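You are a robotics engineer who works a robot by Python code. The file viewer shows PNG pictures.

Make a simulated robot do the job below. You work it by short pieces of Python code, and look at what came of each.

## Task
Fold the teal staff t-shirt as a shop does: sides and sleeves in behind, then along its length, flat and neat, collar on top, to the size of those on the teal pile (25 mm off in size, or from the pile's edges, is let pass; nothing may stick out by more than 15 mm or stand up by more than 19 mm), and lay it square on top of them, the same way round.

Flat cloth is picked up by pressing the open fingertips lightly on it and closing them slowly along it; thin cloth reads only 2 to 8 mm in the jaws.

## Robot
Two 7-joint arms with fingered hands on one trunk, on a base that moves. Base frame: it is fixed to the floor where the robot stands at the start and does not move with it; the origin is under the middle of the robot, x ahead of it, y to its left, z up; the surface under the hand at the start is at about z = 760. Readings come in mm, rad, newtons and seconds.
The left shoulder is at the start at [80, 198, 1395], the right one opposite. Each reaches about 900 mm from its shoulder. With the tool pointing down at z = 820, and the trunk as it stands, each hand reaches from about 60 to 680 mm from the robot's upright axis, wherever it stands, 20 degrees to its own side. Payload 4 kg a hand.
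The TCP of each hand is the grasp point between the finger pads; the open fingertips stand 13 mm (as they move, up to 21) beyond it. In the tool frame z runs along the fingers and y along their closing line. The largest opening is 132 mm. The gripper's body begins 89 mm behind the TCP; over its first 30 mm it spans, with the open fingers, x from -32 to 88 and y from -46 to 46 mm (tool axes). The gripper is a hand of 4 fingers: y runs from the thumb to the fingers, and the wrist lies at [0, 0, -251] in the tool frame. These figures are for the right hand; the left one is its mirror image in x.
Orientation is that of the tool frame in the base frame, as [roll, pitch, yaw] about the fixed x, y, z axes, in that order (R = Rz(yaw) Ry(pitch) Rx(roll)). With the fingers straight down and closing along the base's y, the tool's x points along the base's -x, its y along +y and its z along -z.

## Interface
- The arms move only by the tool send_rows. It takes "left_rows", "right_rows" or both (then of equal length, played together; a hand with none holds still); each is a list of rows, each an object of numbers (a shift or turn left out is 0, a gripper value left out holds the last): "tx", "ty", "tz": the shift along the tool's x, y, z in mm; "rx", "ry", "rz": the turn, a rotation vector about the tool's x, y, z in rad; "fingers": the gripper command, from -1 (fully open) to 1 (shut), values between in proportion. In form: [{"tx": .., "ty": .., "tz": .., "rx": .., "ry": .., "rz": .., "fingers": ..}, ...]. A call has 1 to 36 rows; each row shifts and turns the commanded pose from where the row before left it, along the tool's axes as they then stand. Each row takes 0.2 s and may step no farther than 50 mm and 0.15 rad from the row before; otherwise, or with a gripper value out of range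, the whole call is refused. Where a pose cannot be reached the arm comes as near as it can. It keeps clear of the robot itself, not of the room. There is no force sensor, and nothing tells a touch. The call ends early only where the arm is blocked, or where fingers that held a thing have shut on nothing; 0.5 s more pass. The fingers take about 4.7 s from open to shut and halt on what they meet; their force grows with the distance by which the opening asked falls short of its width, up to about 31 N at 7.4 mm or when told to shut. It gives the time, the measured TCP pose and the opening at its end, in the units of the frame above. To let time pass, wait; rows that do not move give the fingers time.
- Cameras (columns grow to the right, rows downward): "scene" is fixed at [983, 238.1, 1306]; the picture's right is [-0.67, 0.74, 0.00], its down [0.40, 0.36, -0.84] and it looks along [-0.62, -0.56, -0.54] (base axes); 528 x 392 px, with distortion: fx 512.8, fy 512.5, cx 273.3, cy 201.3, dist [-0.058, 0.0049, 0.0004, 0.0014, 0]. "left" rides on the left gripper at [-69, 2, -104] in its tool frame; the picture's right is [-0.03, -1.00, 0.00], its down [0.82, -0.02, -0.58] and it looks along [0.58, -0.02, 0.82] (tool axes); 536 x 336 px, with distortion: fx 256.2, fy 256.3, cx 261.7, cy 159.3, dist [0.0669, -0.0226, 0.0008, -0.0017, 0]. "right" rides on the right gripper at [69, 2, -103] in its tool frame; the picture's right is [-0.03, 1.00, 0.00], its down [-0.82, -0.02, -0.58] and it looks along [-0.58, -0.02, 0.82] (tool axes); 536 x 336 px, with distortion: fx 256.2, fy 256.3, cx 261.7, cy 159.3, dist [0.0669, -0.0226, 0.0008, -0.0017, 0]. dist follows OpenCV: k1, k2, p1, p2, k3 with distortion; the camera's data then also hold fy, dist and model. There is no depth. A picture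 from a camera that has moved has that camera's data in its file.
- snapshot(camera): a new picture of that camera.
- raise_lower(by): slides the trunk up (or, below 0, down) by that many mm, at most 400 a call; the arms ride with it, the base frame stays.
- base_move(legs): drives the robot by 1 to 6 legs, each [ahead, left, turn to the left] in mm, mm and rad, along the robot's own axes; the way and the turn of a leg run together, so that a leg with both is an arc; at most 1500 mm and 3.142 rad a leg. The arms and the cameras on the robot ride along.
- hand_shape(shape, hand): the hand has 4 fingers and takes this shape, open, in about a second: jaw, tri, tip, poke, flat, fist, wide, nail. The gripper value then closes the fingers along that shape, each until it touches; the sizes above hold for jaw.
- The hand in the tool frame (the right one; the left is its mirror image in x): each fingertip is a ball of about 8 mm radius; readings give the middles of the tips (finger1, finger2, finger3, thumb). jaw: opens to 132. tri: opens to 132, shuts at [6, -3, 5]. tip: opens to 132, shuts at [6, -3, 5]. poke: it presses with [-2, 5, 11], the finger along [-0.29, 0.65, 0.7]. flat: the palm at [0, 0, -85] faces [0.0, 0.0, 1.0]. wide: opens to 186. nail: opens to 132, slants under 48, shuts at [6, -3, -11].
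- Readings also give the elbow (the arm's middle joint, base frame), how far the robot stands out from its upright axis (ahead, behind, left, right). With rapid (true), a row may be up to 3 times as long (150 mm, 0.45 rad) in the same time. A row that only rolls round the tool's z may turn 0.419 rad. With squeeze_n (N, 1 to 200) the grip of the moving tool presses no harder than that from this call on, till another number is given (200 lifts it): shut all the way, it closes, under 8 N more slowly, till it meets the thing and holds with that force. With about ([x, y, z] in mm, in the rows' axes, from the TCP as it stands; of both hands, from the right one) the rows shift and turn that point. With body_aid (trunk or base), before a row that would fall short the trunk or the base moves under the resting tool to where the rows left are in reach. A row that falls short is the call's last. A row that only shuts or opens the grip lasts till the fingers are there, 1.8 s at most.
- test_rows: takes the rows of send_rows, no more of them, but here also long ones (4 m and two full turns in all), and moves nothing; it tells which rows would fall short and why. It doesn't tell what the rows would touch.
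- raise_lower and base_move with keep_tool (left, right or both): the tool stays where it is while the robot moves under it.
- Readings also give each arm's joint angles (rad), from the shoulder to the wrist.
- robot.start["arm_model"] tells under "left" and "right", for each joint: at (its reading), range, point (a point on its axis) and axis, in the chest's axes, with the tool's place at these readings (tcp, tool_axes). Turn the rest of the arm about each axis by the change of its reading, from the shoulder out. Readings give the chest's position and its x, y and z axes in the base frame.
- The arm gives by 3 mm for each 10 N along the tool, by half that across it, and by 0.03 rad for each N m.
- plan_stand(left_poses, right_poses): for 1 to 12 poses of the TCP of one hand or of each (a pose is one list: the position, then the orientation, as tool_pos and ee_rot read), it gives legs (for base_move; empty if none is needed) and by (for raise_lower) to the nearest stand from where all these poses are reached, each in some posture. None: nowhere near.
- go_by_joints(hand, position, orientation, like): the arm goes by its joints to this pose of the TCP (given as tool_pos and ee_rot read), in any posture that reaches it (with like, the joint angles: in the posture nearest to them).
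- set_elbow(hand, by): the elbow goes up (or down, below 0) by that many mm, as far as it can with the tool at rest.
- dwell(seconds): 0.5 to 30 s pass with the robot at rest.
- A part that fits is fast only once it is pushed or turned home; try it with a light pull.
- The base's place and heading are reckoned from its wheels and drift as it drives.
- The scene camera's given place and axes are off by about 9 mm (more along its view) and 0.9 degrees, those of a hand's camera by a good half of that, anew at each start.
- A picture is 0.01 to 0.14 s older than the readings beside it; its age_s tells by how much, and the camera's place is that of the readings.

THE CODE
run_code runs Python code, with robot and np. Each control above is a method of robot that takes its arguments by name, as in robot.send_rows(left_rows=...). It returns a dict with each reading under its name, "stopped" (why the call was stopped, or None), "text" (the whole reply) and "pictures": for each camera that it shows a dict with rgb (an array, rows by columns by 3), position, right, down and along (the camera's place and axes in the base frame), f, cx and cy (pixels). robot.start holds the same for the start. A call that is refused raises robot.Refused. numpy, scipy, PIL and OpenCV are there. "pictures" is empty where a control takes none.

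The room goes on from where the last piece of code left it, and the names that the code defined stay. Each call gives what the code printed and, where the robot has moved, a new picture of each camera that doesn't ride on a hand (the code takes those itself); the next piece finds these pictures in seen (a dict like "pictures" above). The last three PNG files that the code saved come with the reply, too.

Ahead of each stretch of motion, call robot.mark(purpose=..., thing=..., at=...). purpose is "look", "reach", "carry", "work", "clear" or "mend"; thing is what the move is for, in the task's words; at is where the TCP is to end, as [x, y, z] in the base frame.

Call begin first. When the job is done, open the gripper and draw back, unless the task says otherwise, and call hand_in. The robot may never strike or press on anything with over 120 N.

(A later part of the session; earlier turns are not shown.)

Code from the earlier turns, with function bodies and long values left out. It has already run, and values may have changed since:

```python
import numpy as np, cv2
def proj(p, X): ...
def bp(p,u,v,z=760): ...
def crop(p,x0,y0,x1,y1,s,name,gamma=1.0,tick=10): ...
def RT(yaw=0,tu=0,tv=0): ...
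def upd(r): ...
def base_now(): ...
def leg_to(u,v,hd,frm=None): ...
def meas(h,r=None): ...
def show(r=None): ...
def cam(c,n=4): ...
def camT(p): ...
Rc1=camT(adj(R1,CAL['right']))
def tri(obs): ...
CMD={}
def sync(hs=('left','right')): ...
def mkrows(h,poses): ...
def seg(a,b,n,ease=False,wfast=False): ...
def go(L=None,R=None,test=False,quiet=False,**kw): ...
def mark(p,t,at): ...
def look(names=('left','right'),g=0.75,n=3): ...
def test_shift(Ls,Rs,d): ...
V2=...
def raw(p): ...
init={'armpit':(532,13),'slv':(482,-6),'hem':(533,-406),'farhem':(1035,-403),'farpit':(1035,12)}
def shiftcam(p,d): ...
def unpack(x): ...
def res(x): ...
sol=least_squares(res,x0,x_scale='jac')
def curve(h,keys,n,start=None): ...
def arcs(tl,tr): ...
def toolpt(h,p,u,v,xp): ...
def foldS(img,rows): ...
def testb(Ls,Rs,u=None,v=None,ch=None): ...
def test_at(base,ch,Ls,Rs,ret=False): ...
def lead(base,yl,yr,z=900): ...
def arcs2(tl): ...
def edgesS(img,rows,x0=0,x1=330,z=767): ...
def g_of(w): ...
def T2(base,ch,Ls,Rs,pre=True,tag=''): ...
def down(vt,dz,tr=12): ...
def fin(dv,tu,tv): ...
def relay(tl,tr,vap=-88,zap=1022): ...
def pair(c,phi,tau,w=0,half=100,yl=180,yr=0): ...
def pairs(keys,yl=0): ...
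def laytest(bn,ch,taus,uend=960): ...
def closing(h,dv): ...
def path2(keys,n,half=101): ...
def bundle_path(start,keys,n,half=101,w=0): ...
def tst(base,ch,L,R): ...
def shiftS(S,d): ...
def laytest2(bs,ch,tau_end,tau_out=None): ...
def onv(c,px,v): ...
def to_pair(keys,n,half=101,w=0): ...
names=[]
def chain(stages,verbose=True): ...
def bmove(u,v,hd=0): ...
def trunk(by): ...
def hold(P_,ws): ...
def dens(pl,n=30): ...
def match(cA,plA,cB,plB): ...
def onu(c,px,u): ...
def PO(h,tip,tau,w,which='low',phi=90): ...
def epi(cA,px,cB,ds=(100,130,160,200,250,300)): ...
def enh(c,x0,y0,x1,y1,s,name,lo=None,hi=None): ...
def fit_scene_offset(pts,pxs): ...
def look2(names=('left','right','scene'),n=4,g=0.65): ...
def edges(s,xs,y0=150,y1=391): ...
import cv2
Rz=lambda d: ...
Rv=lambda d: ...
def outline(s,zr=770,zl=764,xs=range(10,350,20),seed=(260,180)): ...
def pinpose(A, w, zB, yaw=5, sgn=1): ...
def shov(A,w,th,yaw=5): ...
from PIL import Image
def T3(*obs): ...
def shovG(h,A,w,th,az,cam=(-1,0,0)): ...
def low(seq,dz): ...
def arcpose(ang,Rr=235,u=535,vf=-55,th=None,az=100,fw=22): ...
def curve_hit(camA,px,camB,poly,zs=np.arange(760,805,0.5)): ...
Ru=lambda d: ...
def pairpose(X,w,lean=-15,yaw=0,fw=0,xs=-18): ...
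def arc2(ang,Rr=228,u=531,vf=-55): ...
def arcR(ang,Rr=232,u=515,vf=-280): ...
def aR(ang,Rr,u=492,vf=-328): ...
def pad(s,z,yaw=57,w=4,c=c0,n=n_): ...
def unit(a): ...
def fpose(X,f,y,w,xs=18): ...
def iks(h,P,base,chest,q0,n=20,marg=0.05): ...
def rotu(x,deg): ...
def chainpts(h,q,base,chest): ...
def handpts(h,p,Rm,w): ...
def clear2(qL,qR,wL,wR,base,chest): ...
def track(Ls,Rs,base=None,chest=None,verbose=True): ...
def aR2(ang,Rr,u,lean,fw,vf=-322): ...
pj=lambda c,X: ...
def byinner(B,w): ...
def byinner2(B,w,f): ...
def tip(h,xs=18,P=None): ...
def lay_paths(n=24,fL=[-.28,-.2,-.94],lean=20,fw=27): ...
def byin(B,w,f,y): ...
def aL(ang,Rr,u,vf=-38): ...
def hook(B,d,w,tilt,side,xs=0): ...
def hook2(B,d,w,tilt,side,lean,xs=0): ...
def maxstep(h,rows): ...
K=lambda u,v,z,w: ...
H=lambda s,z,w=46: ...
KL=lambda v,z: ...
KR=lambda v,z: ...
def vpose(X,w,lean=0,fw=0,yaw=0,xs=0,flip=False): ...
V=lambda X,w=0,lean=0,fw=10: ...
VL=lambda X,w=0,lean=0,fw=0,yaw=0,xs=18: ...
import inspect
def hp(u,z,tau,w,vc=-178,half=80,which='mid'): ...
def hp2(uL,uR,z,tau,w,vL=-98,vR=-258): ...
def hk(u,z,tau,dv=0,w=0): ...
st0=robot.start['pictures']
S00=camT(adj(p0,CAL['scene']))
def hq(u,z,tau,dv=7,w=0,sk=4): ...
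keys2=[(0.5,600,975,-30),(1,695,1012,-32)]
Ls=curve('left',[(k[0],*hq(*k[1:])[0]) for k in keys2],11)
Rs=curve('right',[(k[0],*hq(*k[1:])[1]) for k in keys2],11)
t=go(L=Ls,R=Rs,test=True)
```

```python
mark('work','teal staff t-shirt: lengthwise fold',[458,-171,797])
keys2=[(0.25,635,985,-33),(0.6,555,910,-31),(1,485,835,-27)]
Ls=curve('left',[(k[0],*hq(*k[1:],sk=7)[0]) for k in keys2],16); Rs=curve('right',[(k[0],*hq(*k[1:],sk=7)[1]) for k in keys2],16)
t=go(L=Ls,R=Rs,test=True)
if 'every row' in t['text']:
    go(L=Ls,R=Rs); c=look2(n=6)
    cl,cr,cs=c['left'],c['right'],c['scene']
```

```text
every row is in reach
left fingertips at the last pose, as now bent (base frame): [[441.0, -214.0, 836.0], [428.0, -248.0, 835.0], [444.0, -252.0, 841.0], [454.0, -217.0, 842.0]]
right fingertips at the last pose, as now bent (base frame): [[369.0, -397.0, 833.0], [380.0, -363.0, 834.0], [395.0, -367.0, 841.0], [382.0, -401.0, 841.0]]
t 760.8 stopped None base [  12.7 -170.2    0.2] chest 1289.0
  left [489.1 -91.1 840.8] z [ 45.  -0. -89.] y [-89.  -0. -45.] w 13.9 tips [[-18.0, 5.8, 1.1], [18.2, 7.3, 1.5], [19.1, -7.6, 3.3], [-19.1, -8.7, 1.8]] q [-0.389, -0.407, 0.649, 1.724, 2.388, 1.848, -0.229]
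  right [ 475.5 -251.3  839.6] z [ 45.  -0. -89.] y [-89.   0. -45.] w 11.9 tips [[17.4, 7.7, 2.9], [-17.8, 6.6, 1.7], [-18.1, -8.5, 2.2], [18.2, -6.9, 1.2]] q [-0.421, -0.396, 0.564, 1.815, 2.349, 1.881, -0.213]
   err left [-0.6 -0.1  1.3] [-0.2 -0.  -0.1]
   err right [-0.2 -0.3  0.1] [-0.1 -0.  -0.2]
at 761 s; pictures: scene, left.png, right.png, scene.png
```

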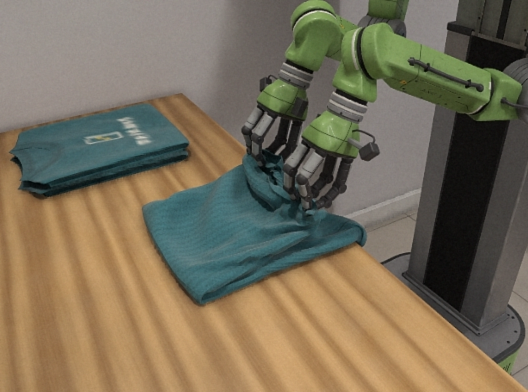

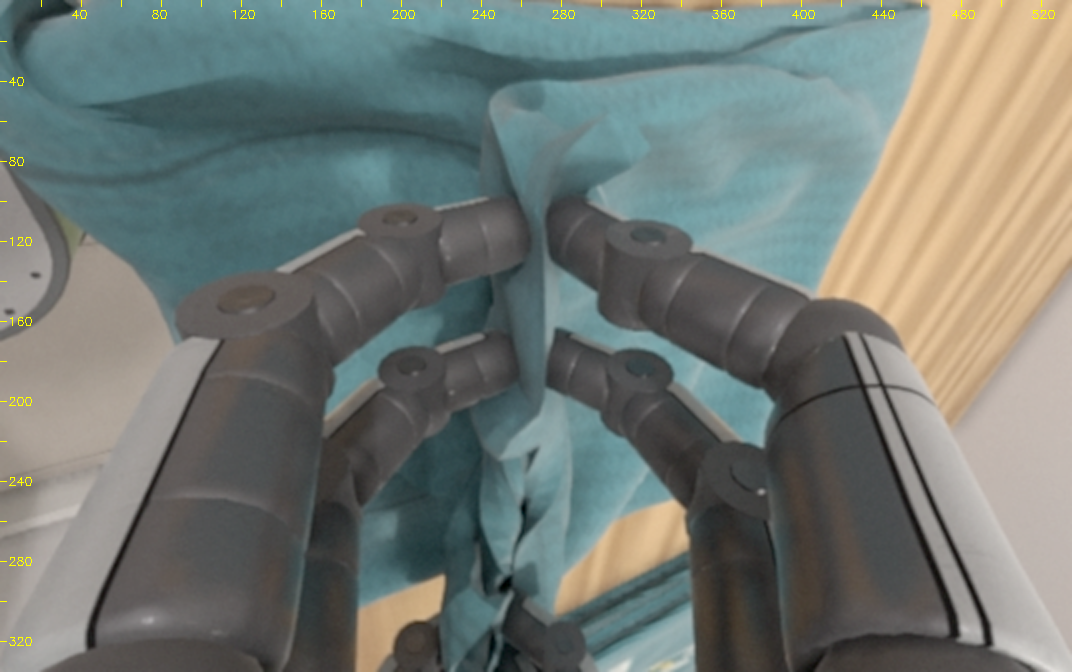

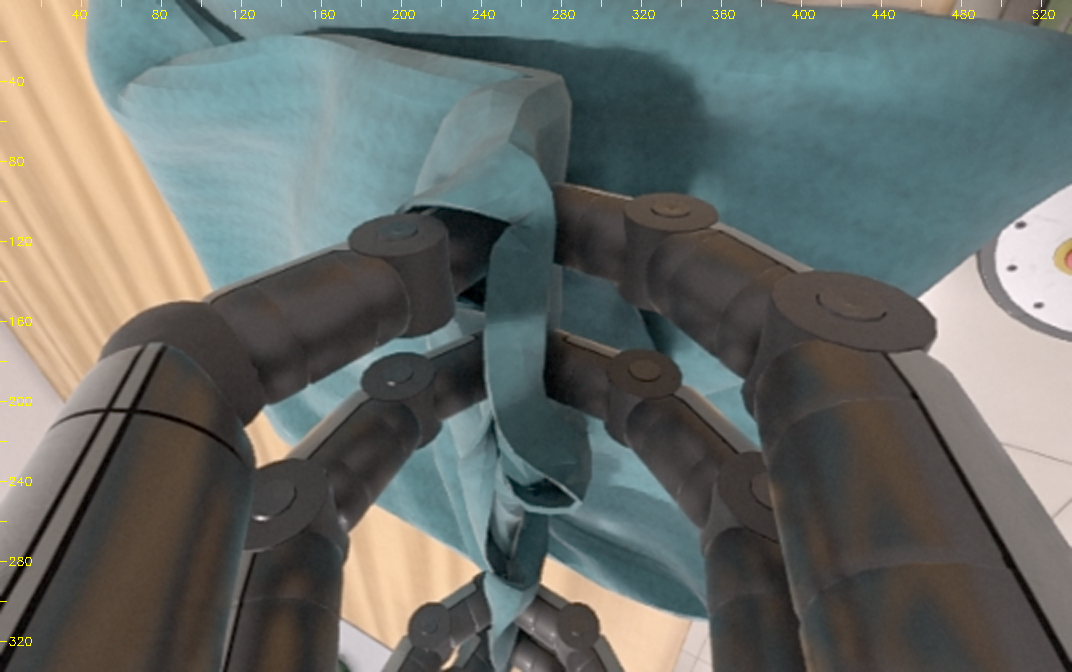

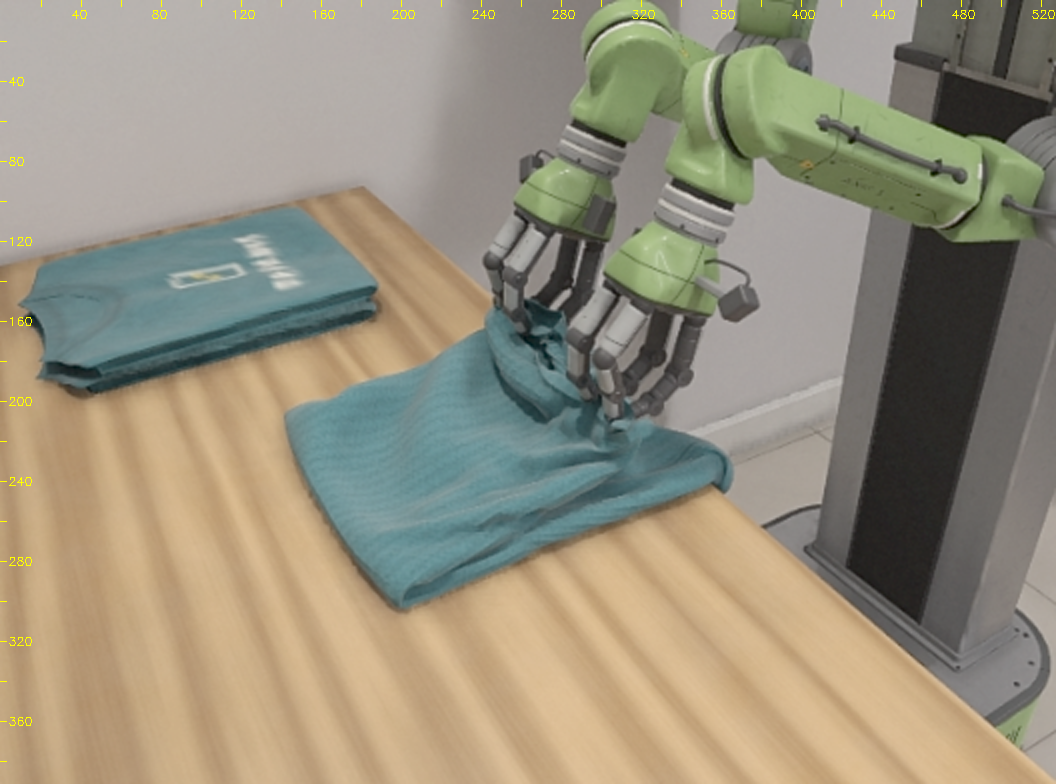

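```python
print('scene fold')
for p in [(142,208),(150,235),(165,260),(185,288),(200,303)]: print(p,bp(cs,*p,z=768),bp(cs,*p,z=778))
print('left cam fold')
for p in [(464,4),(457,40),(437,82),(412,135)]: print(p,bp(cl,*p,z=772),bp(cl,*p,z=782))
print('right cam fold')
for p in [(44,0),(45,35),(60,62),(84,102),(103,145),(140,215)]: print(p,bp(cr,*p,z=772),bp(cr,*p,z=782))
print('top half left edge',[bp(cl,*p,z=785).round() for p in [(400,38),(350,33),(280,40)]])
print('top half right edge',[bp(cr,*p,z=785).round() for p in [(80,33),(150,16),(220,28)]])
print('bottom left edge',[bp(cl,*p,z=772).round() for p in [(464,4),(400,0)]],[bp(cr,*p,z=772).round() for p in [(190,255),(240,281),(300,290),(350,307)]])
print('bottom right edge',[bp(cl,*p,z=772).round() for p in [(180,303),(220,288)]],[bp(cr,*p,z=772).round() for p in [(440,0),(500,10)]])
print('neck side')
for p in [(0,75),(35,110),(65,132),(82,160)]: print('L',p,bp(cl,*p,z=760),bp(cl,*p,z=740))
for p in [(535,20),(535,92),(500,115),(462,145)]: print('R',p,bp(cr,*p,z=760),bp(cr,*p,z=740))
enh(cs,130,130,380,310,4,'a.png')
```

```text
scene fold
(142, 208) [ 697.8 -323.   768. ] [ 701.1 -307.7  778. ]
(150, 235) [ 711.7 -234.3  768. ] [ 714.8 -220.7  778. ]
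(165, 260) [ 712.2 -157.   768. ] [ 715.3 -144.8  778. ]
(185, 288) [708.6 -78.9 768. ] [711.7 -68.2 778. ]
(200, 303) [701.5 -38.1 768. ] [704.8 -28.2 778. ]
left cam fold
(464, 4) [717.  -42.6 772. ] [699.5 -41.3 782. ]
(457, 40) [729.9 -72.  772. ] [711.5 -68.9 782. ]
(437, 82) [ 727.3 -111.7  772. ] [ 709.1 -106.1  782. ]
(412, 135) [ 723.4 -174.2  772. ] [ 705.5 -164.6  782. ]
right cam fold
(44, 0) [ 722.5 -297.9  772. ] [ 703.6 -298.9  782. ]
(45, 35) [ 747.1 -268.5  772. ] [ 726.6 -271.5  782. ]
(60, 62) [ 743.6 -243.7  772. ] [ 723.4 -248.3  782. ]
(84, 102) [ 734.3 -202.1  772. ] [ 714.6 -209.4  782. ]
(103, 145) [ 736.3 -145.2  772. ] [ 716.5 -156.1  782. ]
(140, 215) [722.4 -25.  772. ] [703.5 -43.7 782. ]
top half left edge [array([632., -61., 785.]), array([581., -54., 785.]), array([527., -54., 785.])]
top half right edge [array([ 669., -278.,  785.]), array([ 586., -293.,  785.]), array([ 531., -289.,  785.])]
bottom left edge [array([717., -43., 772.]), array([636., -38., 772.])] [array([638.,  21., 772.]), array([552.,  25., 772.]), array([468., -22., 772.]), array([416., -35., 772.])]
bottom right edge [array([ 431., -306.,  772.]), array([ 474., -313.,  772.])] [array([ 422., -302.,  772.]), array([ 400., -299.,  772.])]
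neck side
L (0, 75) [387.5 -66.7 760. ] [381.3 -71.8 740. ]
L (35, 110) [393.2 -85.7 760. ] [387.6 -93.1 740. ]
L (65, 132) [ 400.8 -100.7  760. ] [ 396.2 -109.9  740. ]
L (82, 160) [ 402.3 -121.1  760. ] [ 397.9 -132.7  740. ]
R (535, 20) [ 384.1 -294.2  760. ] [ 378.7 -291.8  740. ]
R (535, 92) [ 370.8 -264.3  760. ] [ 363.8 -258.3  740. ]
R (500, 115) [ 378.4 -251.   760. ] [ 372.3 -243.4  740. ]
R (462, 145) [ 387.2 -230.5  760. ] [ 382.1 -220.4  740. ]
at 761 s; pictures: a.png
```

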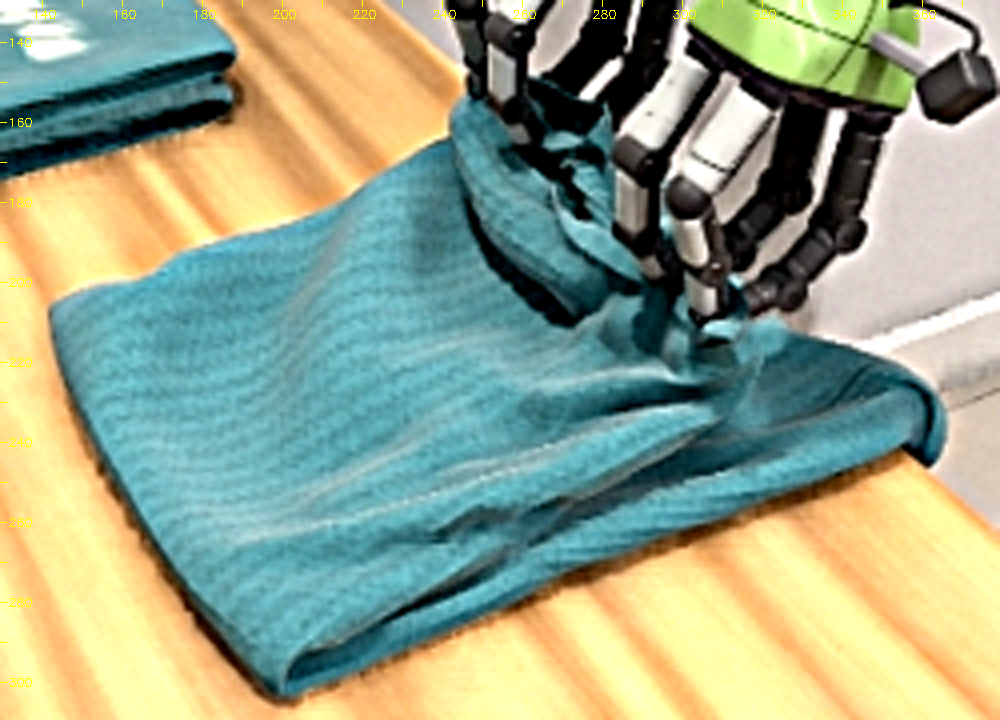

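```python
A=hq(450,797,-34,sk=7)
Ls=seg(CMD['left'],A[0],5); Rs=seg(CMD['right'],A[1],5)
t=go(L=Ls,R=Rs,test=True)
if 'every row' in t['text']:
    go(L=Ls,R=Rs,quiet=True)
    mark('clear','teal staff t-shirt: hem',[430,-171,870])
    B=hq(438,803,-24,sk=7,w=40); C=hq(425,830,-15,sk=4,w=50); D=hq(440,875,-8,sk=0,w=56)
    Ls=seg(A[0],B[0],6)+seg(B[0],C[0],3)+seg(C[0],D[0],3); Rs=seg(A[1],B[1],6)+seg(B[1],C[1],3)+seg(C[1],D[1],3)
    t=go(L=Ls,R=Rs,test=True)
    if 'every row' in t['text']:
        go(L=Ls,R=Rs); c=look2(n=6)
        cl,cr,cs=c['left'],c['right'],c['scene']
```

```text
every row is in reach
left fingertips at the last pose, as now bent (base frame): [[407.0, -203.0, 797.0], [396.0, -237.0, 795.0], [409.0, -242.0, 803.0], [420.0, -206.0, 805.0]]
right fingertips at the last pose, as now bent (base frame): [[335.0, -386.0, 794.0], [346.0, -352.0, 795.0], [360.0, -356.0, 804.0], [347.0, -390.0, 803.0]]
every row is in reach
left fingertips at the last pose, as now bent (base frame): [[392.0, -199.0, 878.0], [379.0, -232.0, 878.0], [396.0, -237.0, 878.0], [406.0, -202.0, 879.0]]
right fingertips at the last pose, as now bent (base frame): [[332.0, -385.0, 876.0], [344.0, -351.0, 877.0], [360.0, -356.0, 878.0], [347.0, -390.0, 879.0]]
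t 766.2 stopped None base [  12.7 -170.2    0.2] chest 1289.0
  left [439.1 -90.9 879.8] z [ 14.  -0. -99.] y [-99.   0. -14.] w 54.4 tips [[-17.6, 35.2, 4.0], [17.7, 35.8, 5.5], [17.6, -35.9, 5.8], [-18.8, -34.8, 5.2]] q [-0.36, -0.449, 1.004, 1.517, 2.087, 2.522, -0.668]
  right [ 439.4 -251.2  880.2] z [ 14.   0. -99.] y [-99.  -0. -14.] w 55.4 tips [[17.3, 36.7, 4.7], [-18.0, 36.0, 4.9], [-18.6, -36.1, 5.6], [17.7, -35.8, 5.3]] q [-0.363, -0.405, 0.935, 1.566, 2.047, 2.574, -0.703]
   err left [-0.2  0.1 -0.2] [-0.  -0.1 -0.1]
   err right [ 0.1 -0.2  0.2] [0.1 0.1 0.1]
at 766 s; pictures: scene, left.png, right.png, scene.png
```

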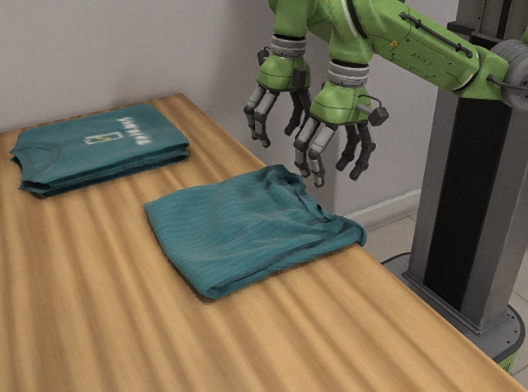

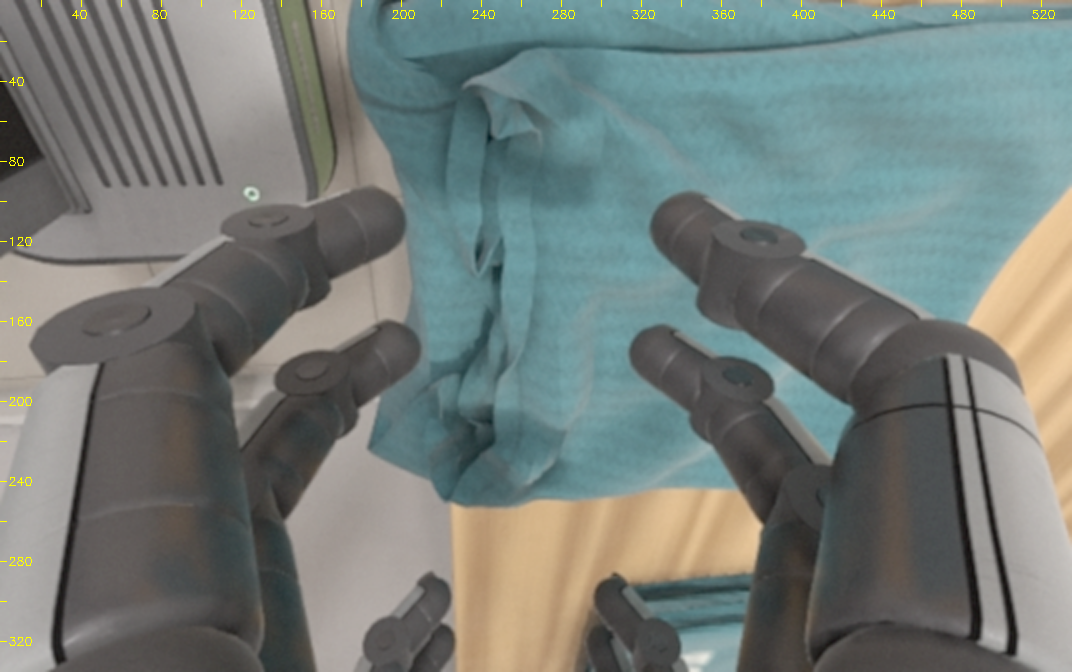

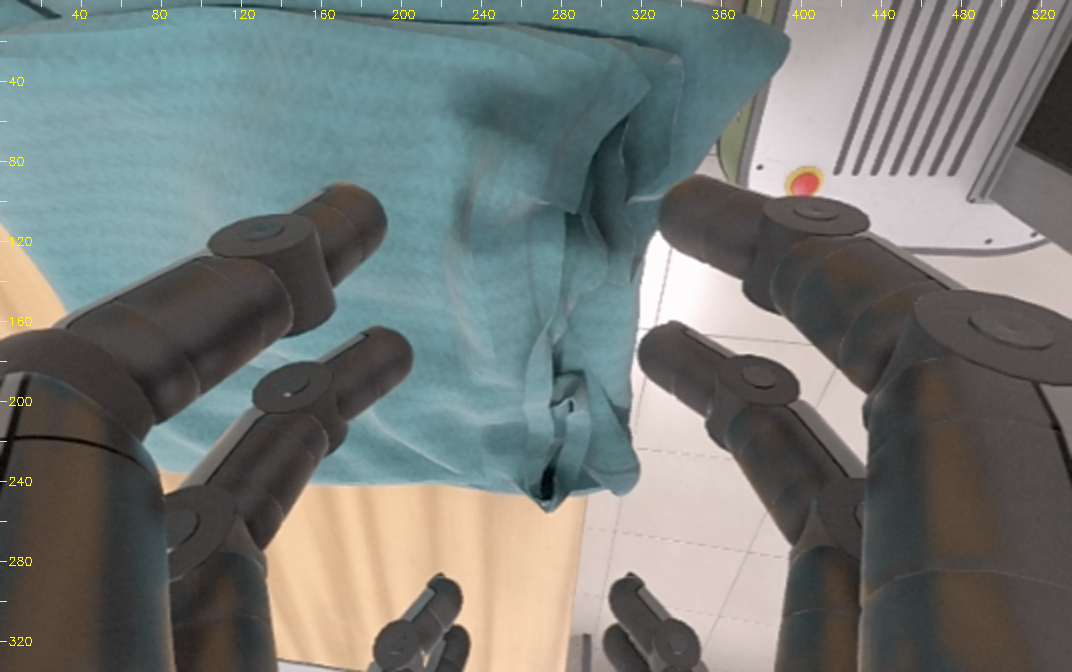

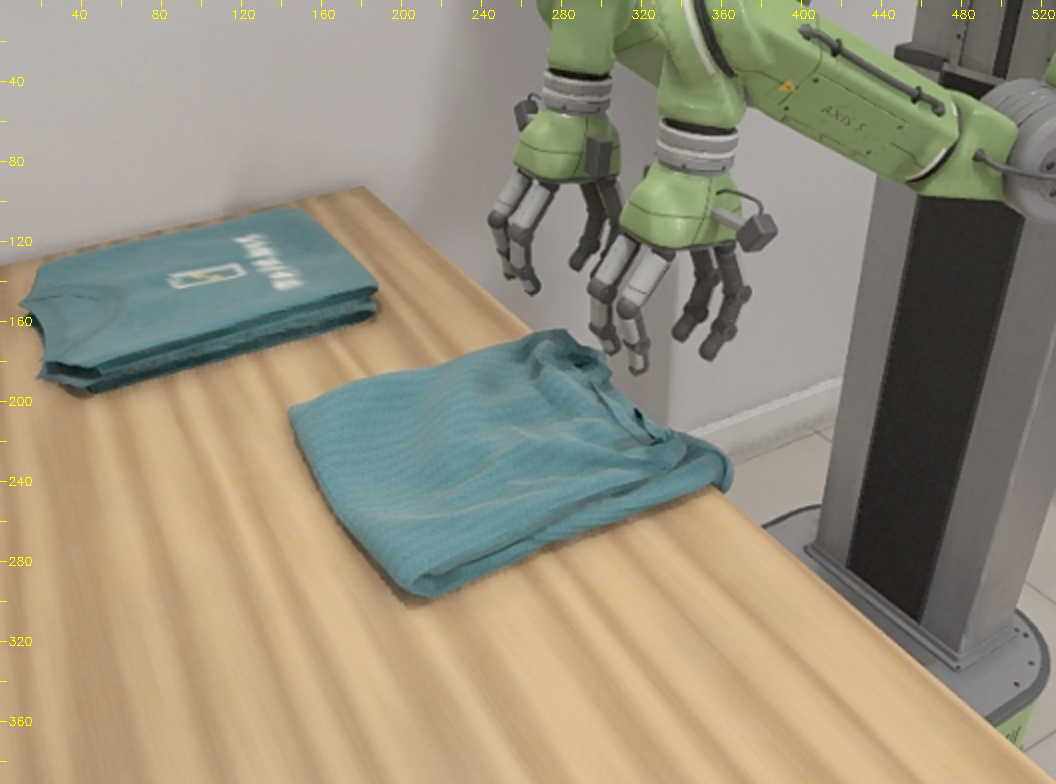

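```python
c=look2(n=10); cl,cr,cs=c['left'],c['right'],c['scene']
print('scene fold')
for p in [(143,206),(152,232),(168,260),(188,283),(203,295),(213,298)]: print(p,bp(cs,*p,z=768),bp(cs,*p,z=778))
print('left cam fold')
for p in [(535,92),(505,125),(484,160)]: print(p,bp(cl,*p,z=772),bp(cl,*p,z=782))
print('right cam fold')
for p in [(0,108),(20,130),(33,155)]: print(p,bp(cr,*p,z=772),bp(cr,*p,z=782))
for nm,a,b_ in [('left corner',(232,43),(273,255)),('right corner',(222,250),(339,28)),('right neck/shoulder',(183,223),(393,20)),('flap seam L',(238,137),(278,186)),]:
    print(nm,tri([(cl,a),(cr,b_)]))
enh(cl,150,0,350,260,4,'a.png'); enh(cr,210,0,410,260,4,'b.png'); enh(cs,130,150,380,310,4,'c.png')
```

```text
scene fold
(143, 206) [ 694.1 -328.6  768. ] [ 697.5 -313.2  778. ]
(152, 232) [ 705.9 -241.   768. ] [ 709.  -227.2  778. ]
(168, 260) [ 708.  -154.5  768. ] [ 711.1 -142.4  778. ]
(188, 283) [700.5 -87.1 768. ] [703.8 -76.2 778. ]
(203, 295) [691.1 -51.4 768. ] [694.5 -41.2 778. ]
(213, 298) [680.8 -38.2 768. ] [684.5 -28.3 778. ]
left cam fold
(535, 92) [ 719.2 -113.4  772. ] [ 705.  -109.1  782. ]
(505, 125) [ 709.4 -148.4  772. ] [ 695.6 -142.4  782. ]
(484, 160) [ 711.3 -193.1  772. ] [ 697.4 -185.   782. ]
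right cam fold
(0, 108) [ 716.6 -207.7  772. ] [ 702.4 -212.9  782. ]
(20, 130) [ 710.4 -183.4  772. ] [ 696.5 -189.8  782. ]
(33, 155) [ 714.8 -151.4  772. ] [ 700.7 -159.4  782. ]
left corner (array([435.2, -58.4, 804.8]), [6.7, 6.7])
right corner (array([ 404.8, -285.5,  790.9]), [2.2, 2.2])
right neck/shoulder (array([ 358.7, -283. ,  745.8]), [0.3, 0.3])
flap seam L (array([ 435.2, -140.2,  780.9]), [4.4, 4.4])
at 766 s; pictures: a.png, b.png, c.png
```

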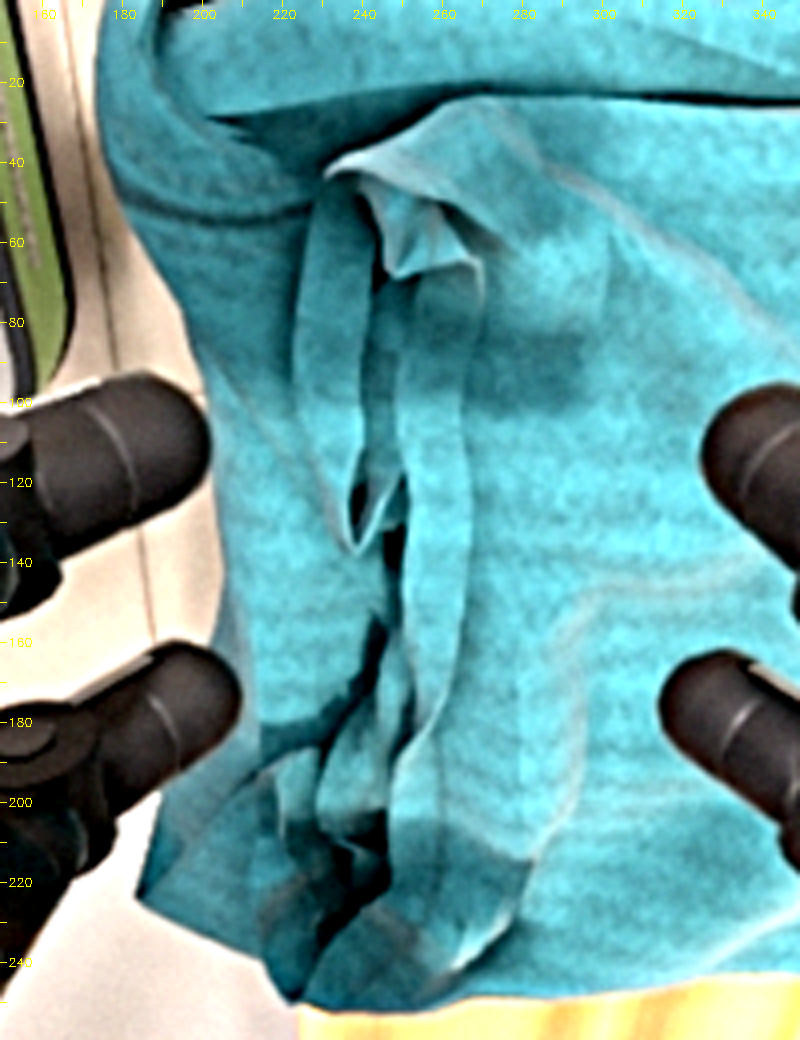

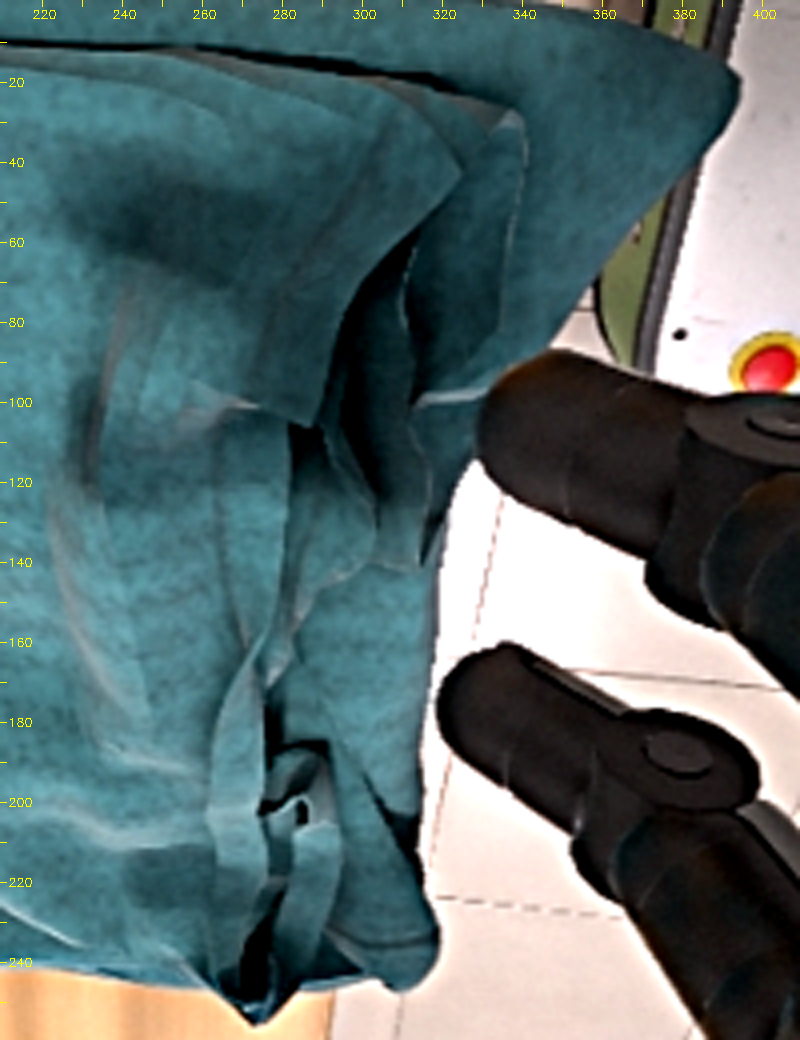

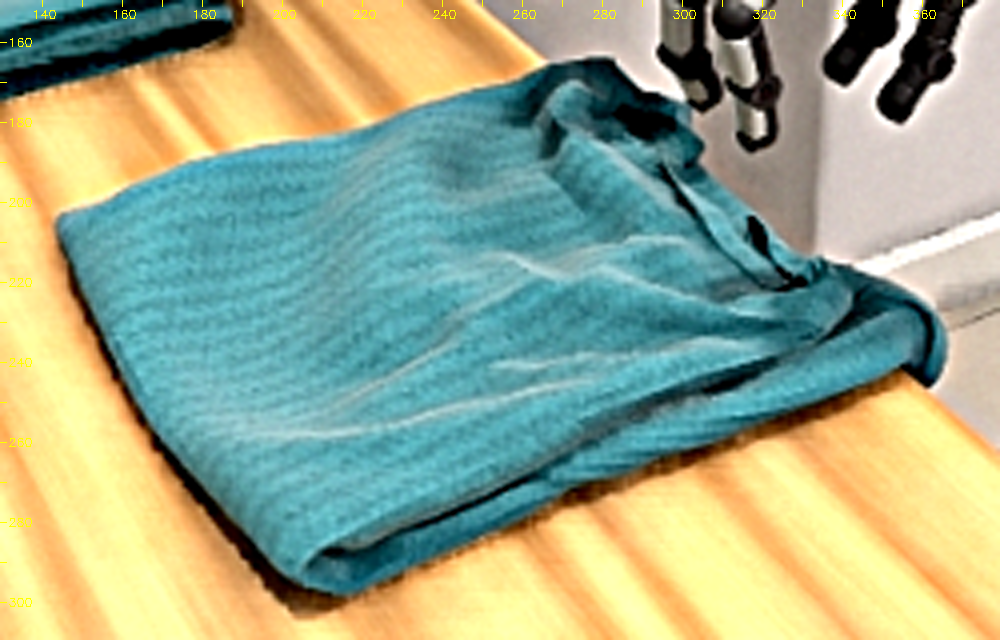

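```python
def orthoimg(cam,z,u0,u1,v0,v1,res=1.0):
    U,Vv=np.meshgrid(np.arange(u0,u1,res),np.arange(v1,v0,-res))
    X=np.stack([U,Vv,np.full_like(U,z,dtype=float)],-1)
    x,y=proj(cam,X.reshape(-1,3)); x=np.array(x,np.float32).reshape(U.shape); y=np.array(y,np.float32).reshape(U.shape)
    return cv2.remap(cam['rgb'],x,y,cv2.INTER_CUBIC,borderValue=0)
def sweep(camA,camB,box,zs,sig=6):
    sc=[]
    for z in zs:
        a,b_=[orthoimg(k,z,*box).astype(np.float32)[...,1] for k in (camA,camB)]
        a,b_=[np.log(x+5) for x in (a,b_)]
        a,b_=[cv2.GaussianBlur(x,(0,0),1.0)-cv2.GaussianBlur(x,(0,0),5) for x in (a,b_)]
        G_=lambda x:cv2.GaussianBlur(x,(0,0),sig)
        sc.append(G_(a*b_)/np.sqrt(G_(a*a)*G_(b_*b_)+1e-10))
    sc=np.array(sc); return np.array(zs)[sc.argmax(0)],sc.max(0)
box=(370,560,-320,-20)
Z,Q_=sweep(cl,cr,box,np.arange(765,812,1.0),7)
print('u',list(range(400,550,12)))
for v in range(-50,-310,-15):
    print(v,' '.join(('%4d'%Z[-20-v,u-370]) if Q_[-20-v,u-370]>0.55 else '   .' for u in range(400,550,12)))
im=np.hstack([orthoimg(k,785,*box) for k in (cl,cr)]); im=(255*(im/255.)**0.6).astype(np.uint8)
Image.fromarray(cv2.resize(im,None,fx=3,fy=3,interpolation=cv2.INTER_CUBIC)).save('a.png')
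```

```text
u [400, 412, 424, 436, 448, 460, 472, 484, 496, 508, 520, 532, 544]
-50    .    .    .    .    .    .    .    .    .    .    .    .    .
-65    .    .    .    .    .    .    .    .    .    .    .    .    .
-80  768    .  783    .    .    .  795    .    .    .    .    .    .
-95  765    .  783  783    .  788  790  790    .    .    .    .    .
-110    .    .  787  788  788  787  788  788    .    .    .    .    .
-125    .    .  789    .  793  788  768    .    .    .    .    .    .
-140    .    .    .  780  780  794  794  795    .    .    .  766    .
-155    .    .    .  780  784  795    .    .    .    .  766    .    .
-170    .    .    .    .    .  800  801    .    .    .    .    .    .
-185  795    .    .    .    .    .  802    .  811  811    .    .    .
-200    .    .    .  790  791    .  804  808    .    .    .    .    .
-215    .    .  789  787  789    .    .    .    .    .    .    .    .
-230    .    .  788  797  797    .    .    .    .    .  765  766    .
-245    .    .    .    .    .    .    .    .    .    .    .    .    .
-260    .  787  787  788    .    .  769  788    .    .    .    .    .
-275    .    .    .    .    .    .    .    .    .    .    .    .    .
-290    .    .    .    .    .    .    .    .    .    .    .    .    .
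-305    .    .    .    .    .    .    .    .    .    .    .    .    .
at 766 s; pictures: a.png
```

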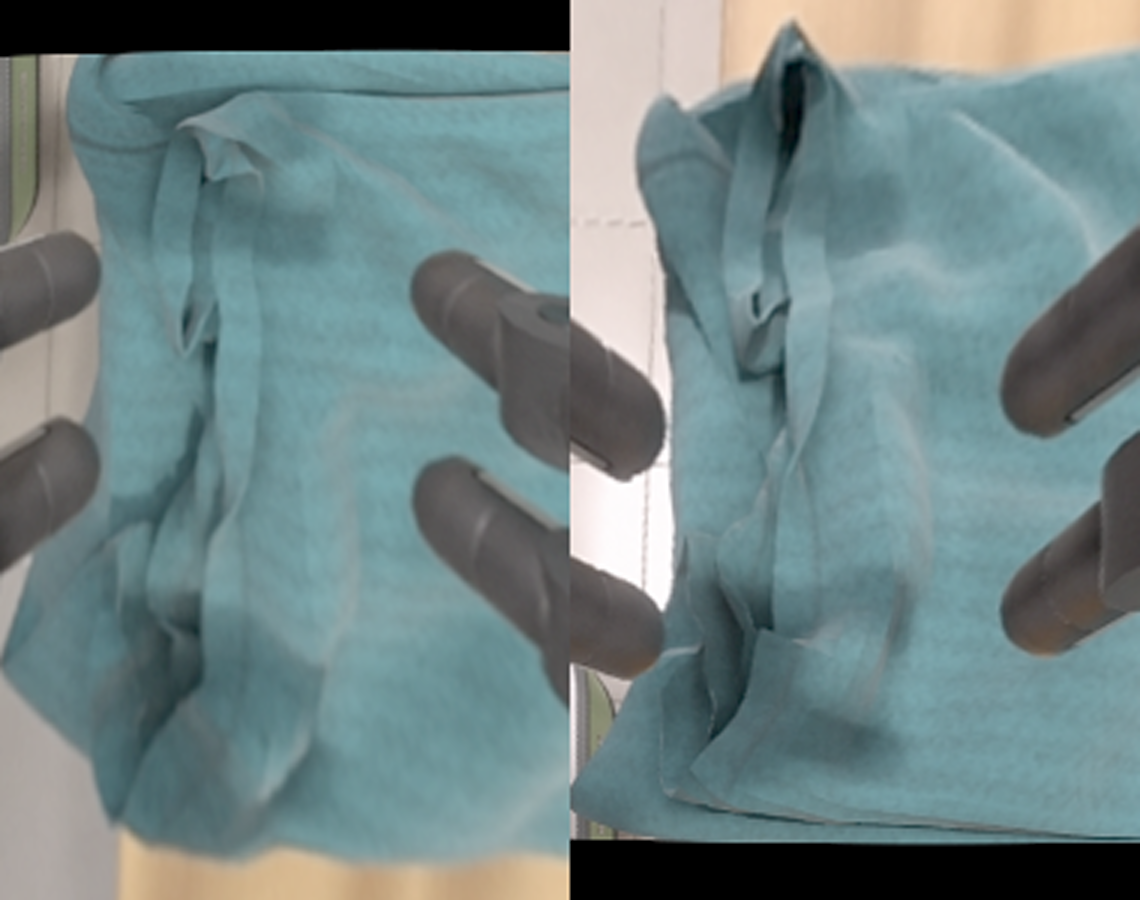

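```python
mark('work','teal staff t-shirt: smooth the hem',[355,-85,800])
F_=lambda u,z,v=-84,tau=14,w=56,h='left': PO(h,[u,v,z],tau,w,'up')
K0=F_(482,815); K1=F_(476,790); K2=F_(392,787); K3=F_(378,815,tau=6)
Ls=seg(CMD['left'],K0,5,ease=True)+seg(K0,K1,2)+seg(K1,K2,12)+seg(K2,K3,2)
t=go(L=Ls,test=True); tr=track(Ls,[CMD['right']]*len(Ls),verbose=False); print([int(x[4][0]) for x in tr],maxstep('left',Ls))
if 'every row' in t['text'] and min(x[4][0] for x in tr)>10:
    go(L=Ls); c=look2(n=6); cl,cr,cs=c['left'],c['right'],c['scene']
```

```text
every row is in reach
left fingertips at the last pose, as now bent (base frame): [[273.0, -154.0, 823.0], [262.0, -189.0, 823.0], [331.0, -210.0, 815.0], [341.0, -174.0, 816.0]]
[52, 56, 63, 69, 76, 75, 76, 73, 70, 67, 65, 63, 61, 59, 58, 57, 57, 57, 57, 58, 63] (np.float64(13.956763495889442), np.float64(0.09522516398881065))
t 771.6 stopped None base [  12.7 -170.2    0.2] chest 1292.2
  left [342.8 -84.  823.8] z [-11.  -0. -99.] y [-99.   0.  11.] w 54.7 tips [[-17.6, 35.2, 4.0], [17.7, 35.8, 5.5], [17.6, -35.9, 5.8], [-18.7, -36.3, 6.0]] q [-0.375, -0.654, 1.04, 1.491, 2.126, 2.594, -0.674]
  right [ 439.8 -251.1  879.8] z [ 14.   0. -99.] y [-99.  -0. -14.] w 55.4 tips [[17.3, 36.7, 4.7], [-18.0, 36.0, 4.9], [-18.6, -36.1, 5.6], [17.7, -35.8, 5.3]] q [-0.363, -0.382, 0.89, 1.59, 2.044, 2.58, -0.705]
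   err left [0.1 0.  0.1] [-0.2  0.1 -0.1]
   err right [ 0.5 -0.1 -0.2] [0.1 0.1 0.1]
at 772 s; pictures: scene, left.png, right.png, scene.png
```

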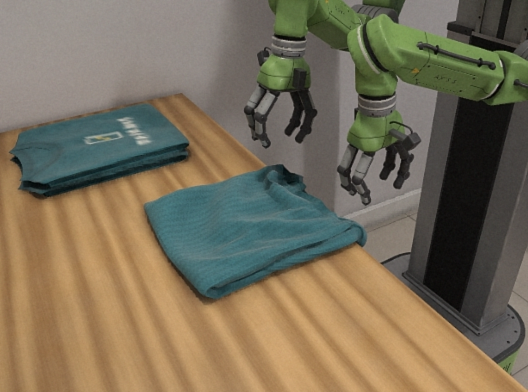

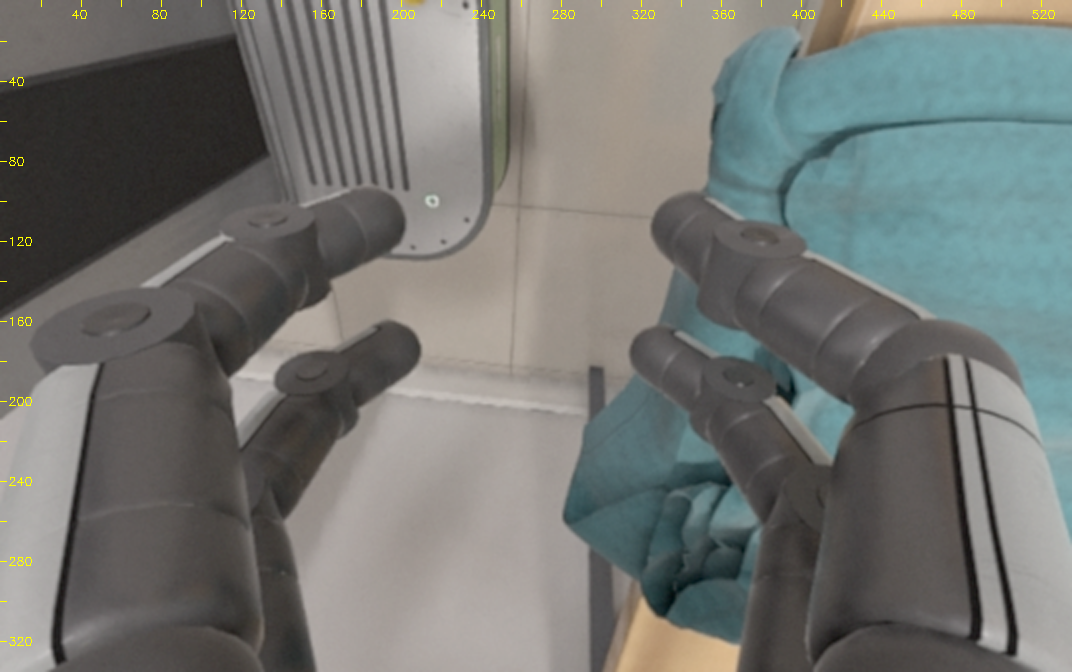

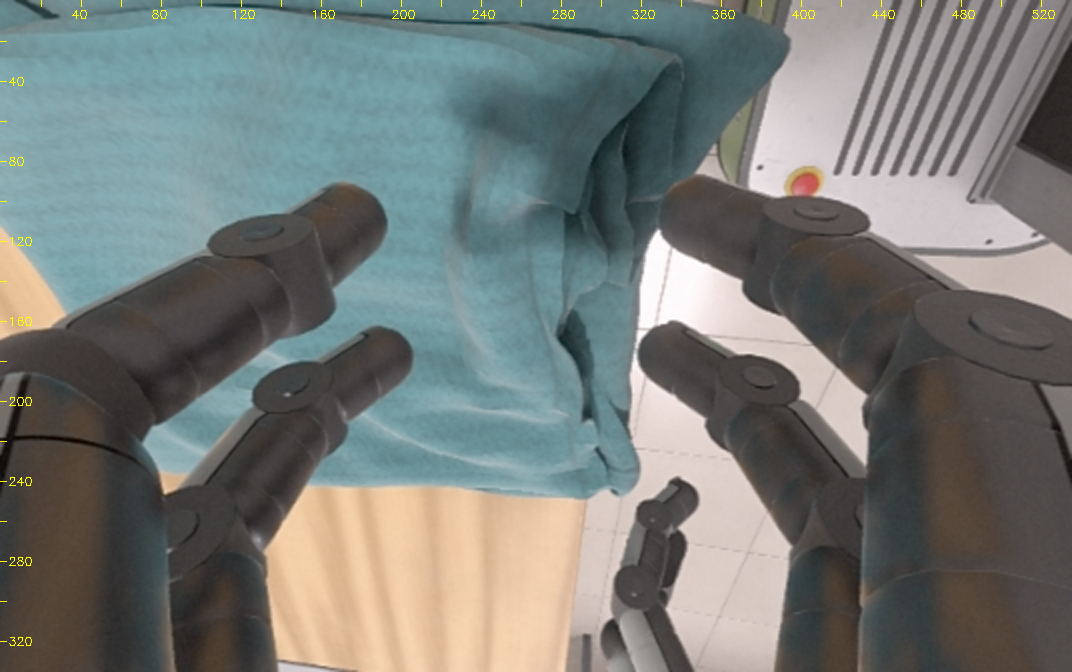

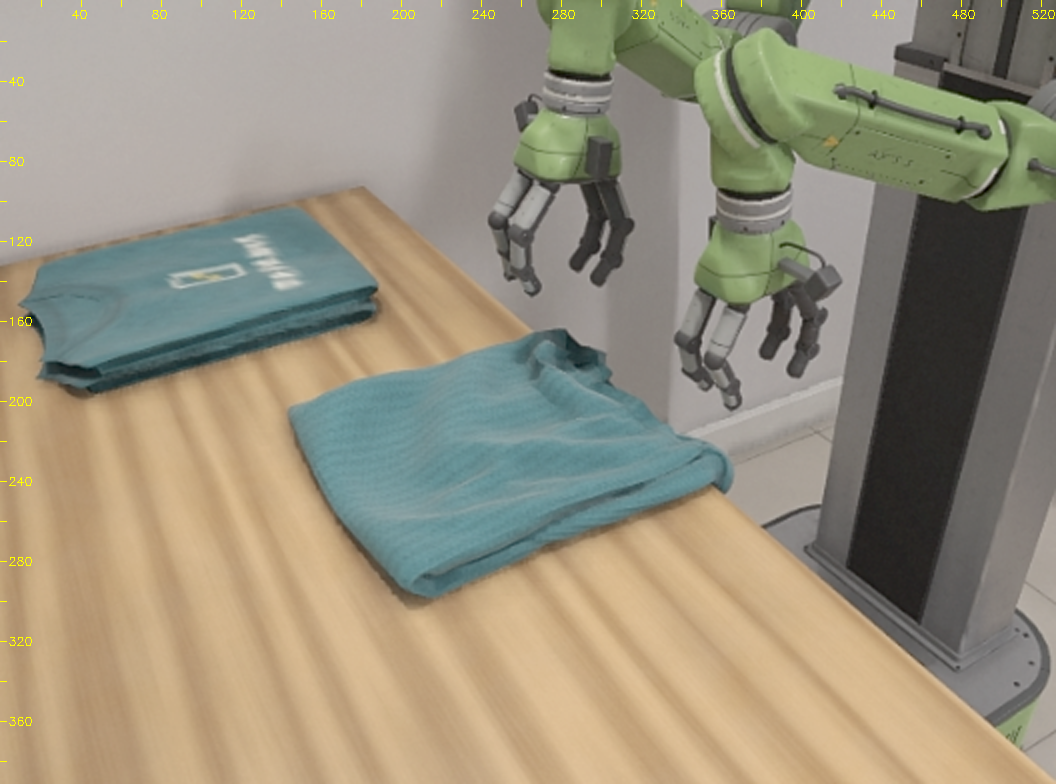

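```python
def cp(u,z,tau,w,which='low',vL=-75,vR=-262): return PO('left',[u,vL,z],tau,w,which),PO('right',[u,vR,z],tau,w,which)
for tau in (-45,-55,-65):
  for bu in (12.7,-40):
    A=cp(335,745,tau,70); B=cp(400,705,tau,90); C=cp(400,752,tau,30)
    Ls=seg(CMD['left'],A[0],10)+seg(A[0],B[0],4)+seg(B[0],C[0],4); Rs=seg(CMD['right'],A[1],10)+seg(A[1],B[1],4)+seg(B[1],C[1],4)
    print(tau); test_at((bu,-170.2,0.2),1292,Ls,Rs)
enh(cl,260,0,536,336,3,'a.png')
for p in [(393,14),(365,35),(355,65),(353,95),(391,105),(405,78),(425,65),(282,258),(292,212),(315,190),(402,28),(428,0),(318,292)]: print(p,bp(cl,*p,z=778),bp(cl,*p,z=760),bp(cl,*p,z=740))
```

```text
-45
(12.7, -170.2, 0.2) 1292 ['every row is in reach']
-45
(-40, -170.2, 0.2) 1292 ['every row is in reach']
-55
(12.7, -170.2, 0.2) 1292 ['every row is in reach']
-55
(-40, -170.2, 0.2) 1292 ['every row is in reach']
-65
(12.7, -170.2, 0.2) 1292 ['every row is in reach']
-65
(-40, -170.2, 0.2) 1292 ['every row is in reach']
(393, 14) [398.1 -31.  778. ] [403.8 -32.8 760. ] [410.2 -34.8 740. ]
(365, 35) [387.7 -40.2 778. ] [392.1 -43.1 760. ] [397.1 -46.4 740. ]
(355, 65) [386.2 -54.6 778. ] [390.5 -59.3 760. ] [395.3 -64.6 740. ]
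(353, 95) [389.  -71.1 778. ] [393.6 -77.8 760. ] [398.7 -85.3 740. ]
(391, 105) [411.2 -75.9 778. ] [418.6 -83.2 760. ] [426.7 -91.4 740. ]
(405, 78) [413.6 -60.4 778. ] [421.2 -65.8 760. ] [429.7 -71.8 740. ]
(425, 65) [421.  -53.4 778. ] [429.5 -58.  760. ] [439.  -63.1 740. ]
(282, 258) [ 358.7 -234.4  778. ] [ 359.7 -261.   760. ] [ 360.7 -290.5  740. ]
(292, 212) [ 362.9 -171.6  778. ] [ 364.3 -190.5  760. ] [ 365.9 -211.6  740. ]
(315, 190) [ 377.8 -145.8  778. ] [ 381.1 -161.7  760. ] [ 384.7 -179.2  740. ]
(402, 28) [404.1 -36.7 778. ] [410.6 -39.3 760. ] [417.8 -42.1 740. ]
(428, 0) [411.5 -25.3 778. ] [418.8 -26.5 760. ] [427.  -27.7 740. ]
(318, 292) [ 399.5 -285.2  778. ] [ 405.4 -318.   760. ] [ 412.  -354.4  740. ]
at 772 s; pictures: scene, a.png
```

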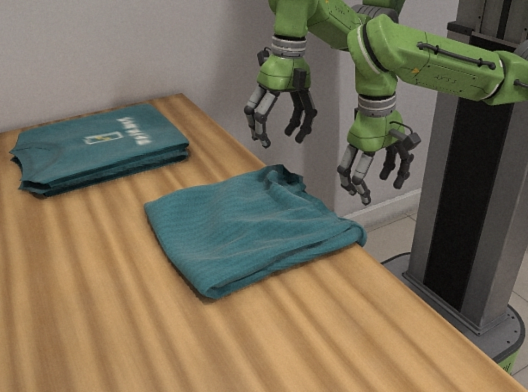

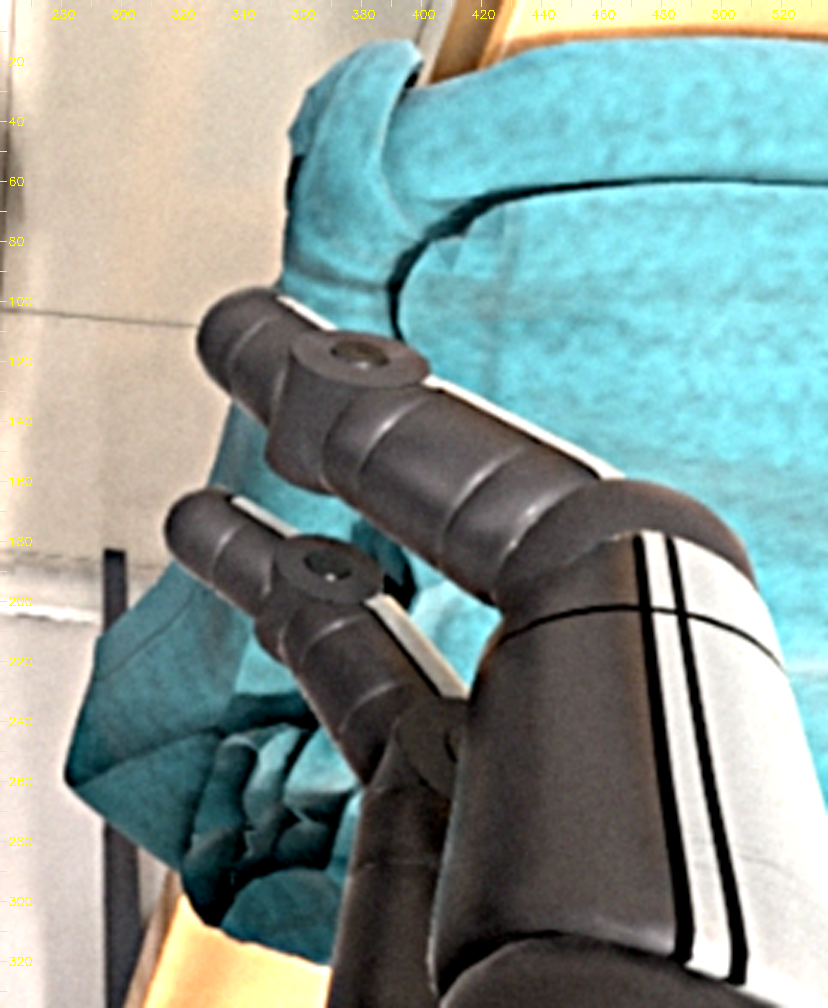

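```python
mark('reach','teal staff t-shirt: shoulders',[335,-75,775])
A=cp(305,738,-55,70)
Ls=curve('left',[(0.5,[322,-80,805],PO('left',[0,0,0],-25,60)[1],62),(1,*A[0])],10)
t=go(L=Ls,test=True); tr=track(Ls,[CMD['right']]*len(Ls),verbose=False); print([int(x[4][0]) for x in tr],maxstep('left',Ls))
if 'every row' in t['text'] and min(x[4][0] for x in tr)>10:
    go(L=Ls); c=look2(n=8); cl,cr,cs=c['left'],c['right'],c['scene']
```

```text
every row is in reach
left fingertips at the last pose, as now bent (base frame): [[278.0, -146.0, 744.0], [267.0, -181.0, 744.0], [308.0, -193.0, 803.0], [319.0, -158.0, 803.0]]
[75, 91, 107, 116, 119, 122, 125, 129, 133, 136] (np.float64(7.056773530973395), np.float64(0.10821041362364853))
t 774.8 stopped None base [  12.7 -170.2    0.2] chest 1292.9
  left [325.4 -74.8 776.7] z [ 82.  -0. -58.] y [-58.  -0. -82.] w 70.0 tips [[-17.7, 43.0, 5.7], [17.4, 43.0, 4.9], [18.5, -42.8, 5.1], [-19.3, -42.5, 5.5]] q [-1.306, -0.864, 0.298, 1.92, 1.733, 1.454, 1.18]
  right [ 439.3 -250.7  880. ] z [ 14.   0. -99.] y [-99.  -0. -14.] w 55.4 tips [[17.3, 36.7, 4.7], [-18.0, 36.0, 4.9], [-18.6, -36.1, 5.6], [17.7, -35.8, 5.3]] q [-0.363, -0.374, 0.873, 1.6, 2.037, 2.587, -0.712]
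   err left [-0.2  0.2  0.6] [-0.1  0.3 -0.1]
   err right [0.  0.3 0. ] [0.1 0.  0.1]
at 775 s; pictures: scene, left.png, right.png, scene.png
```

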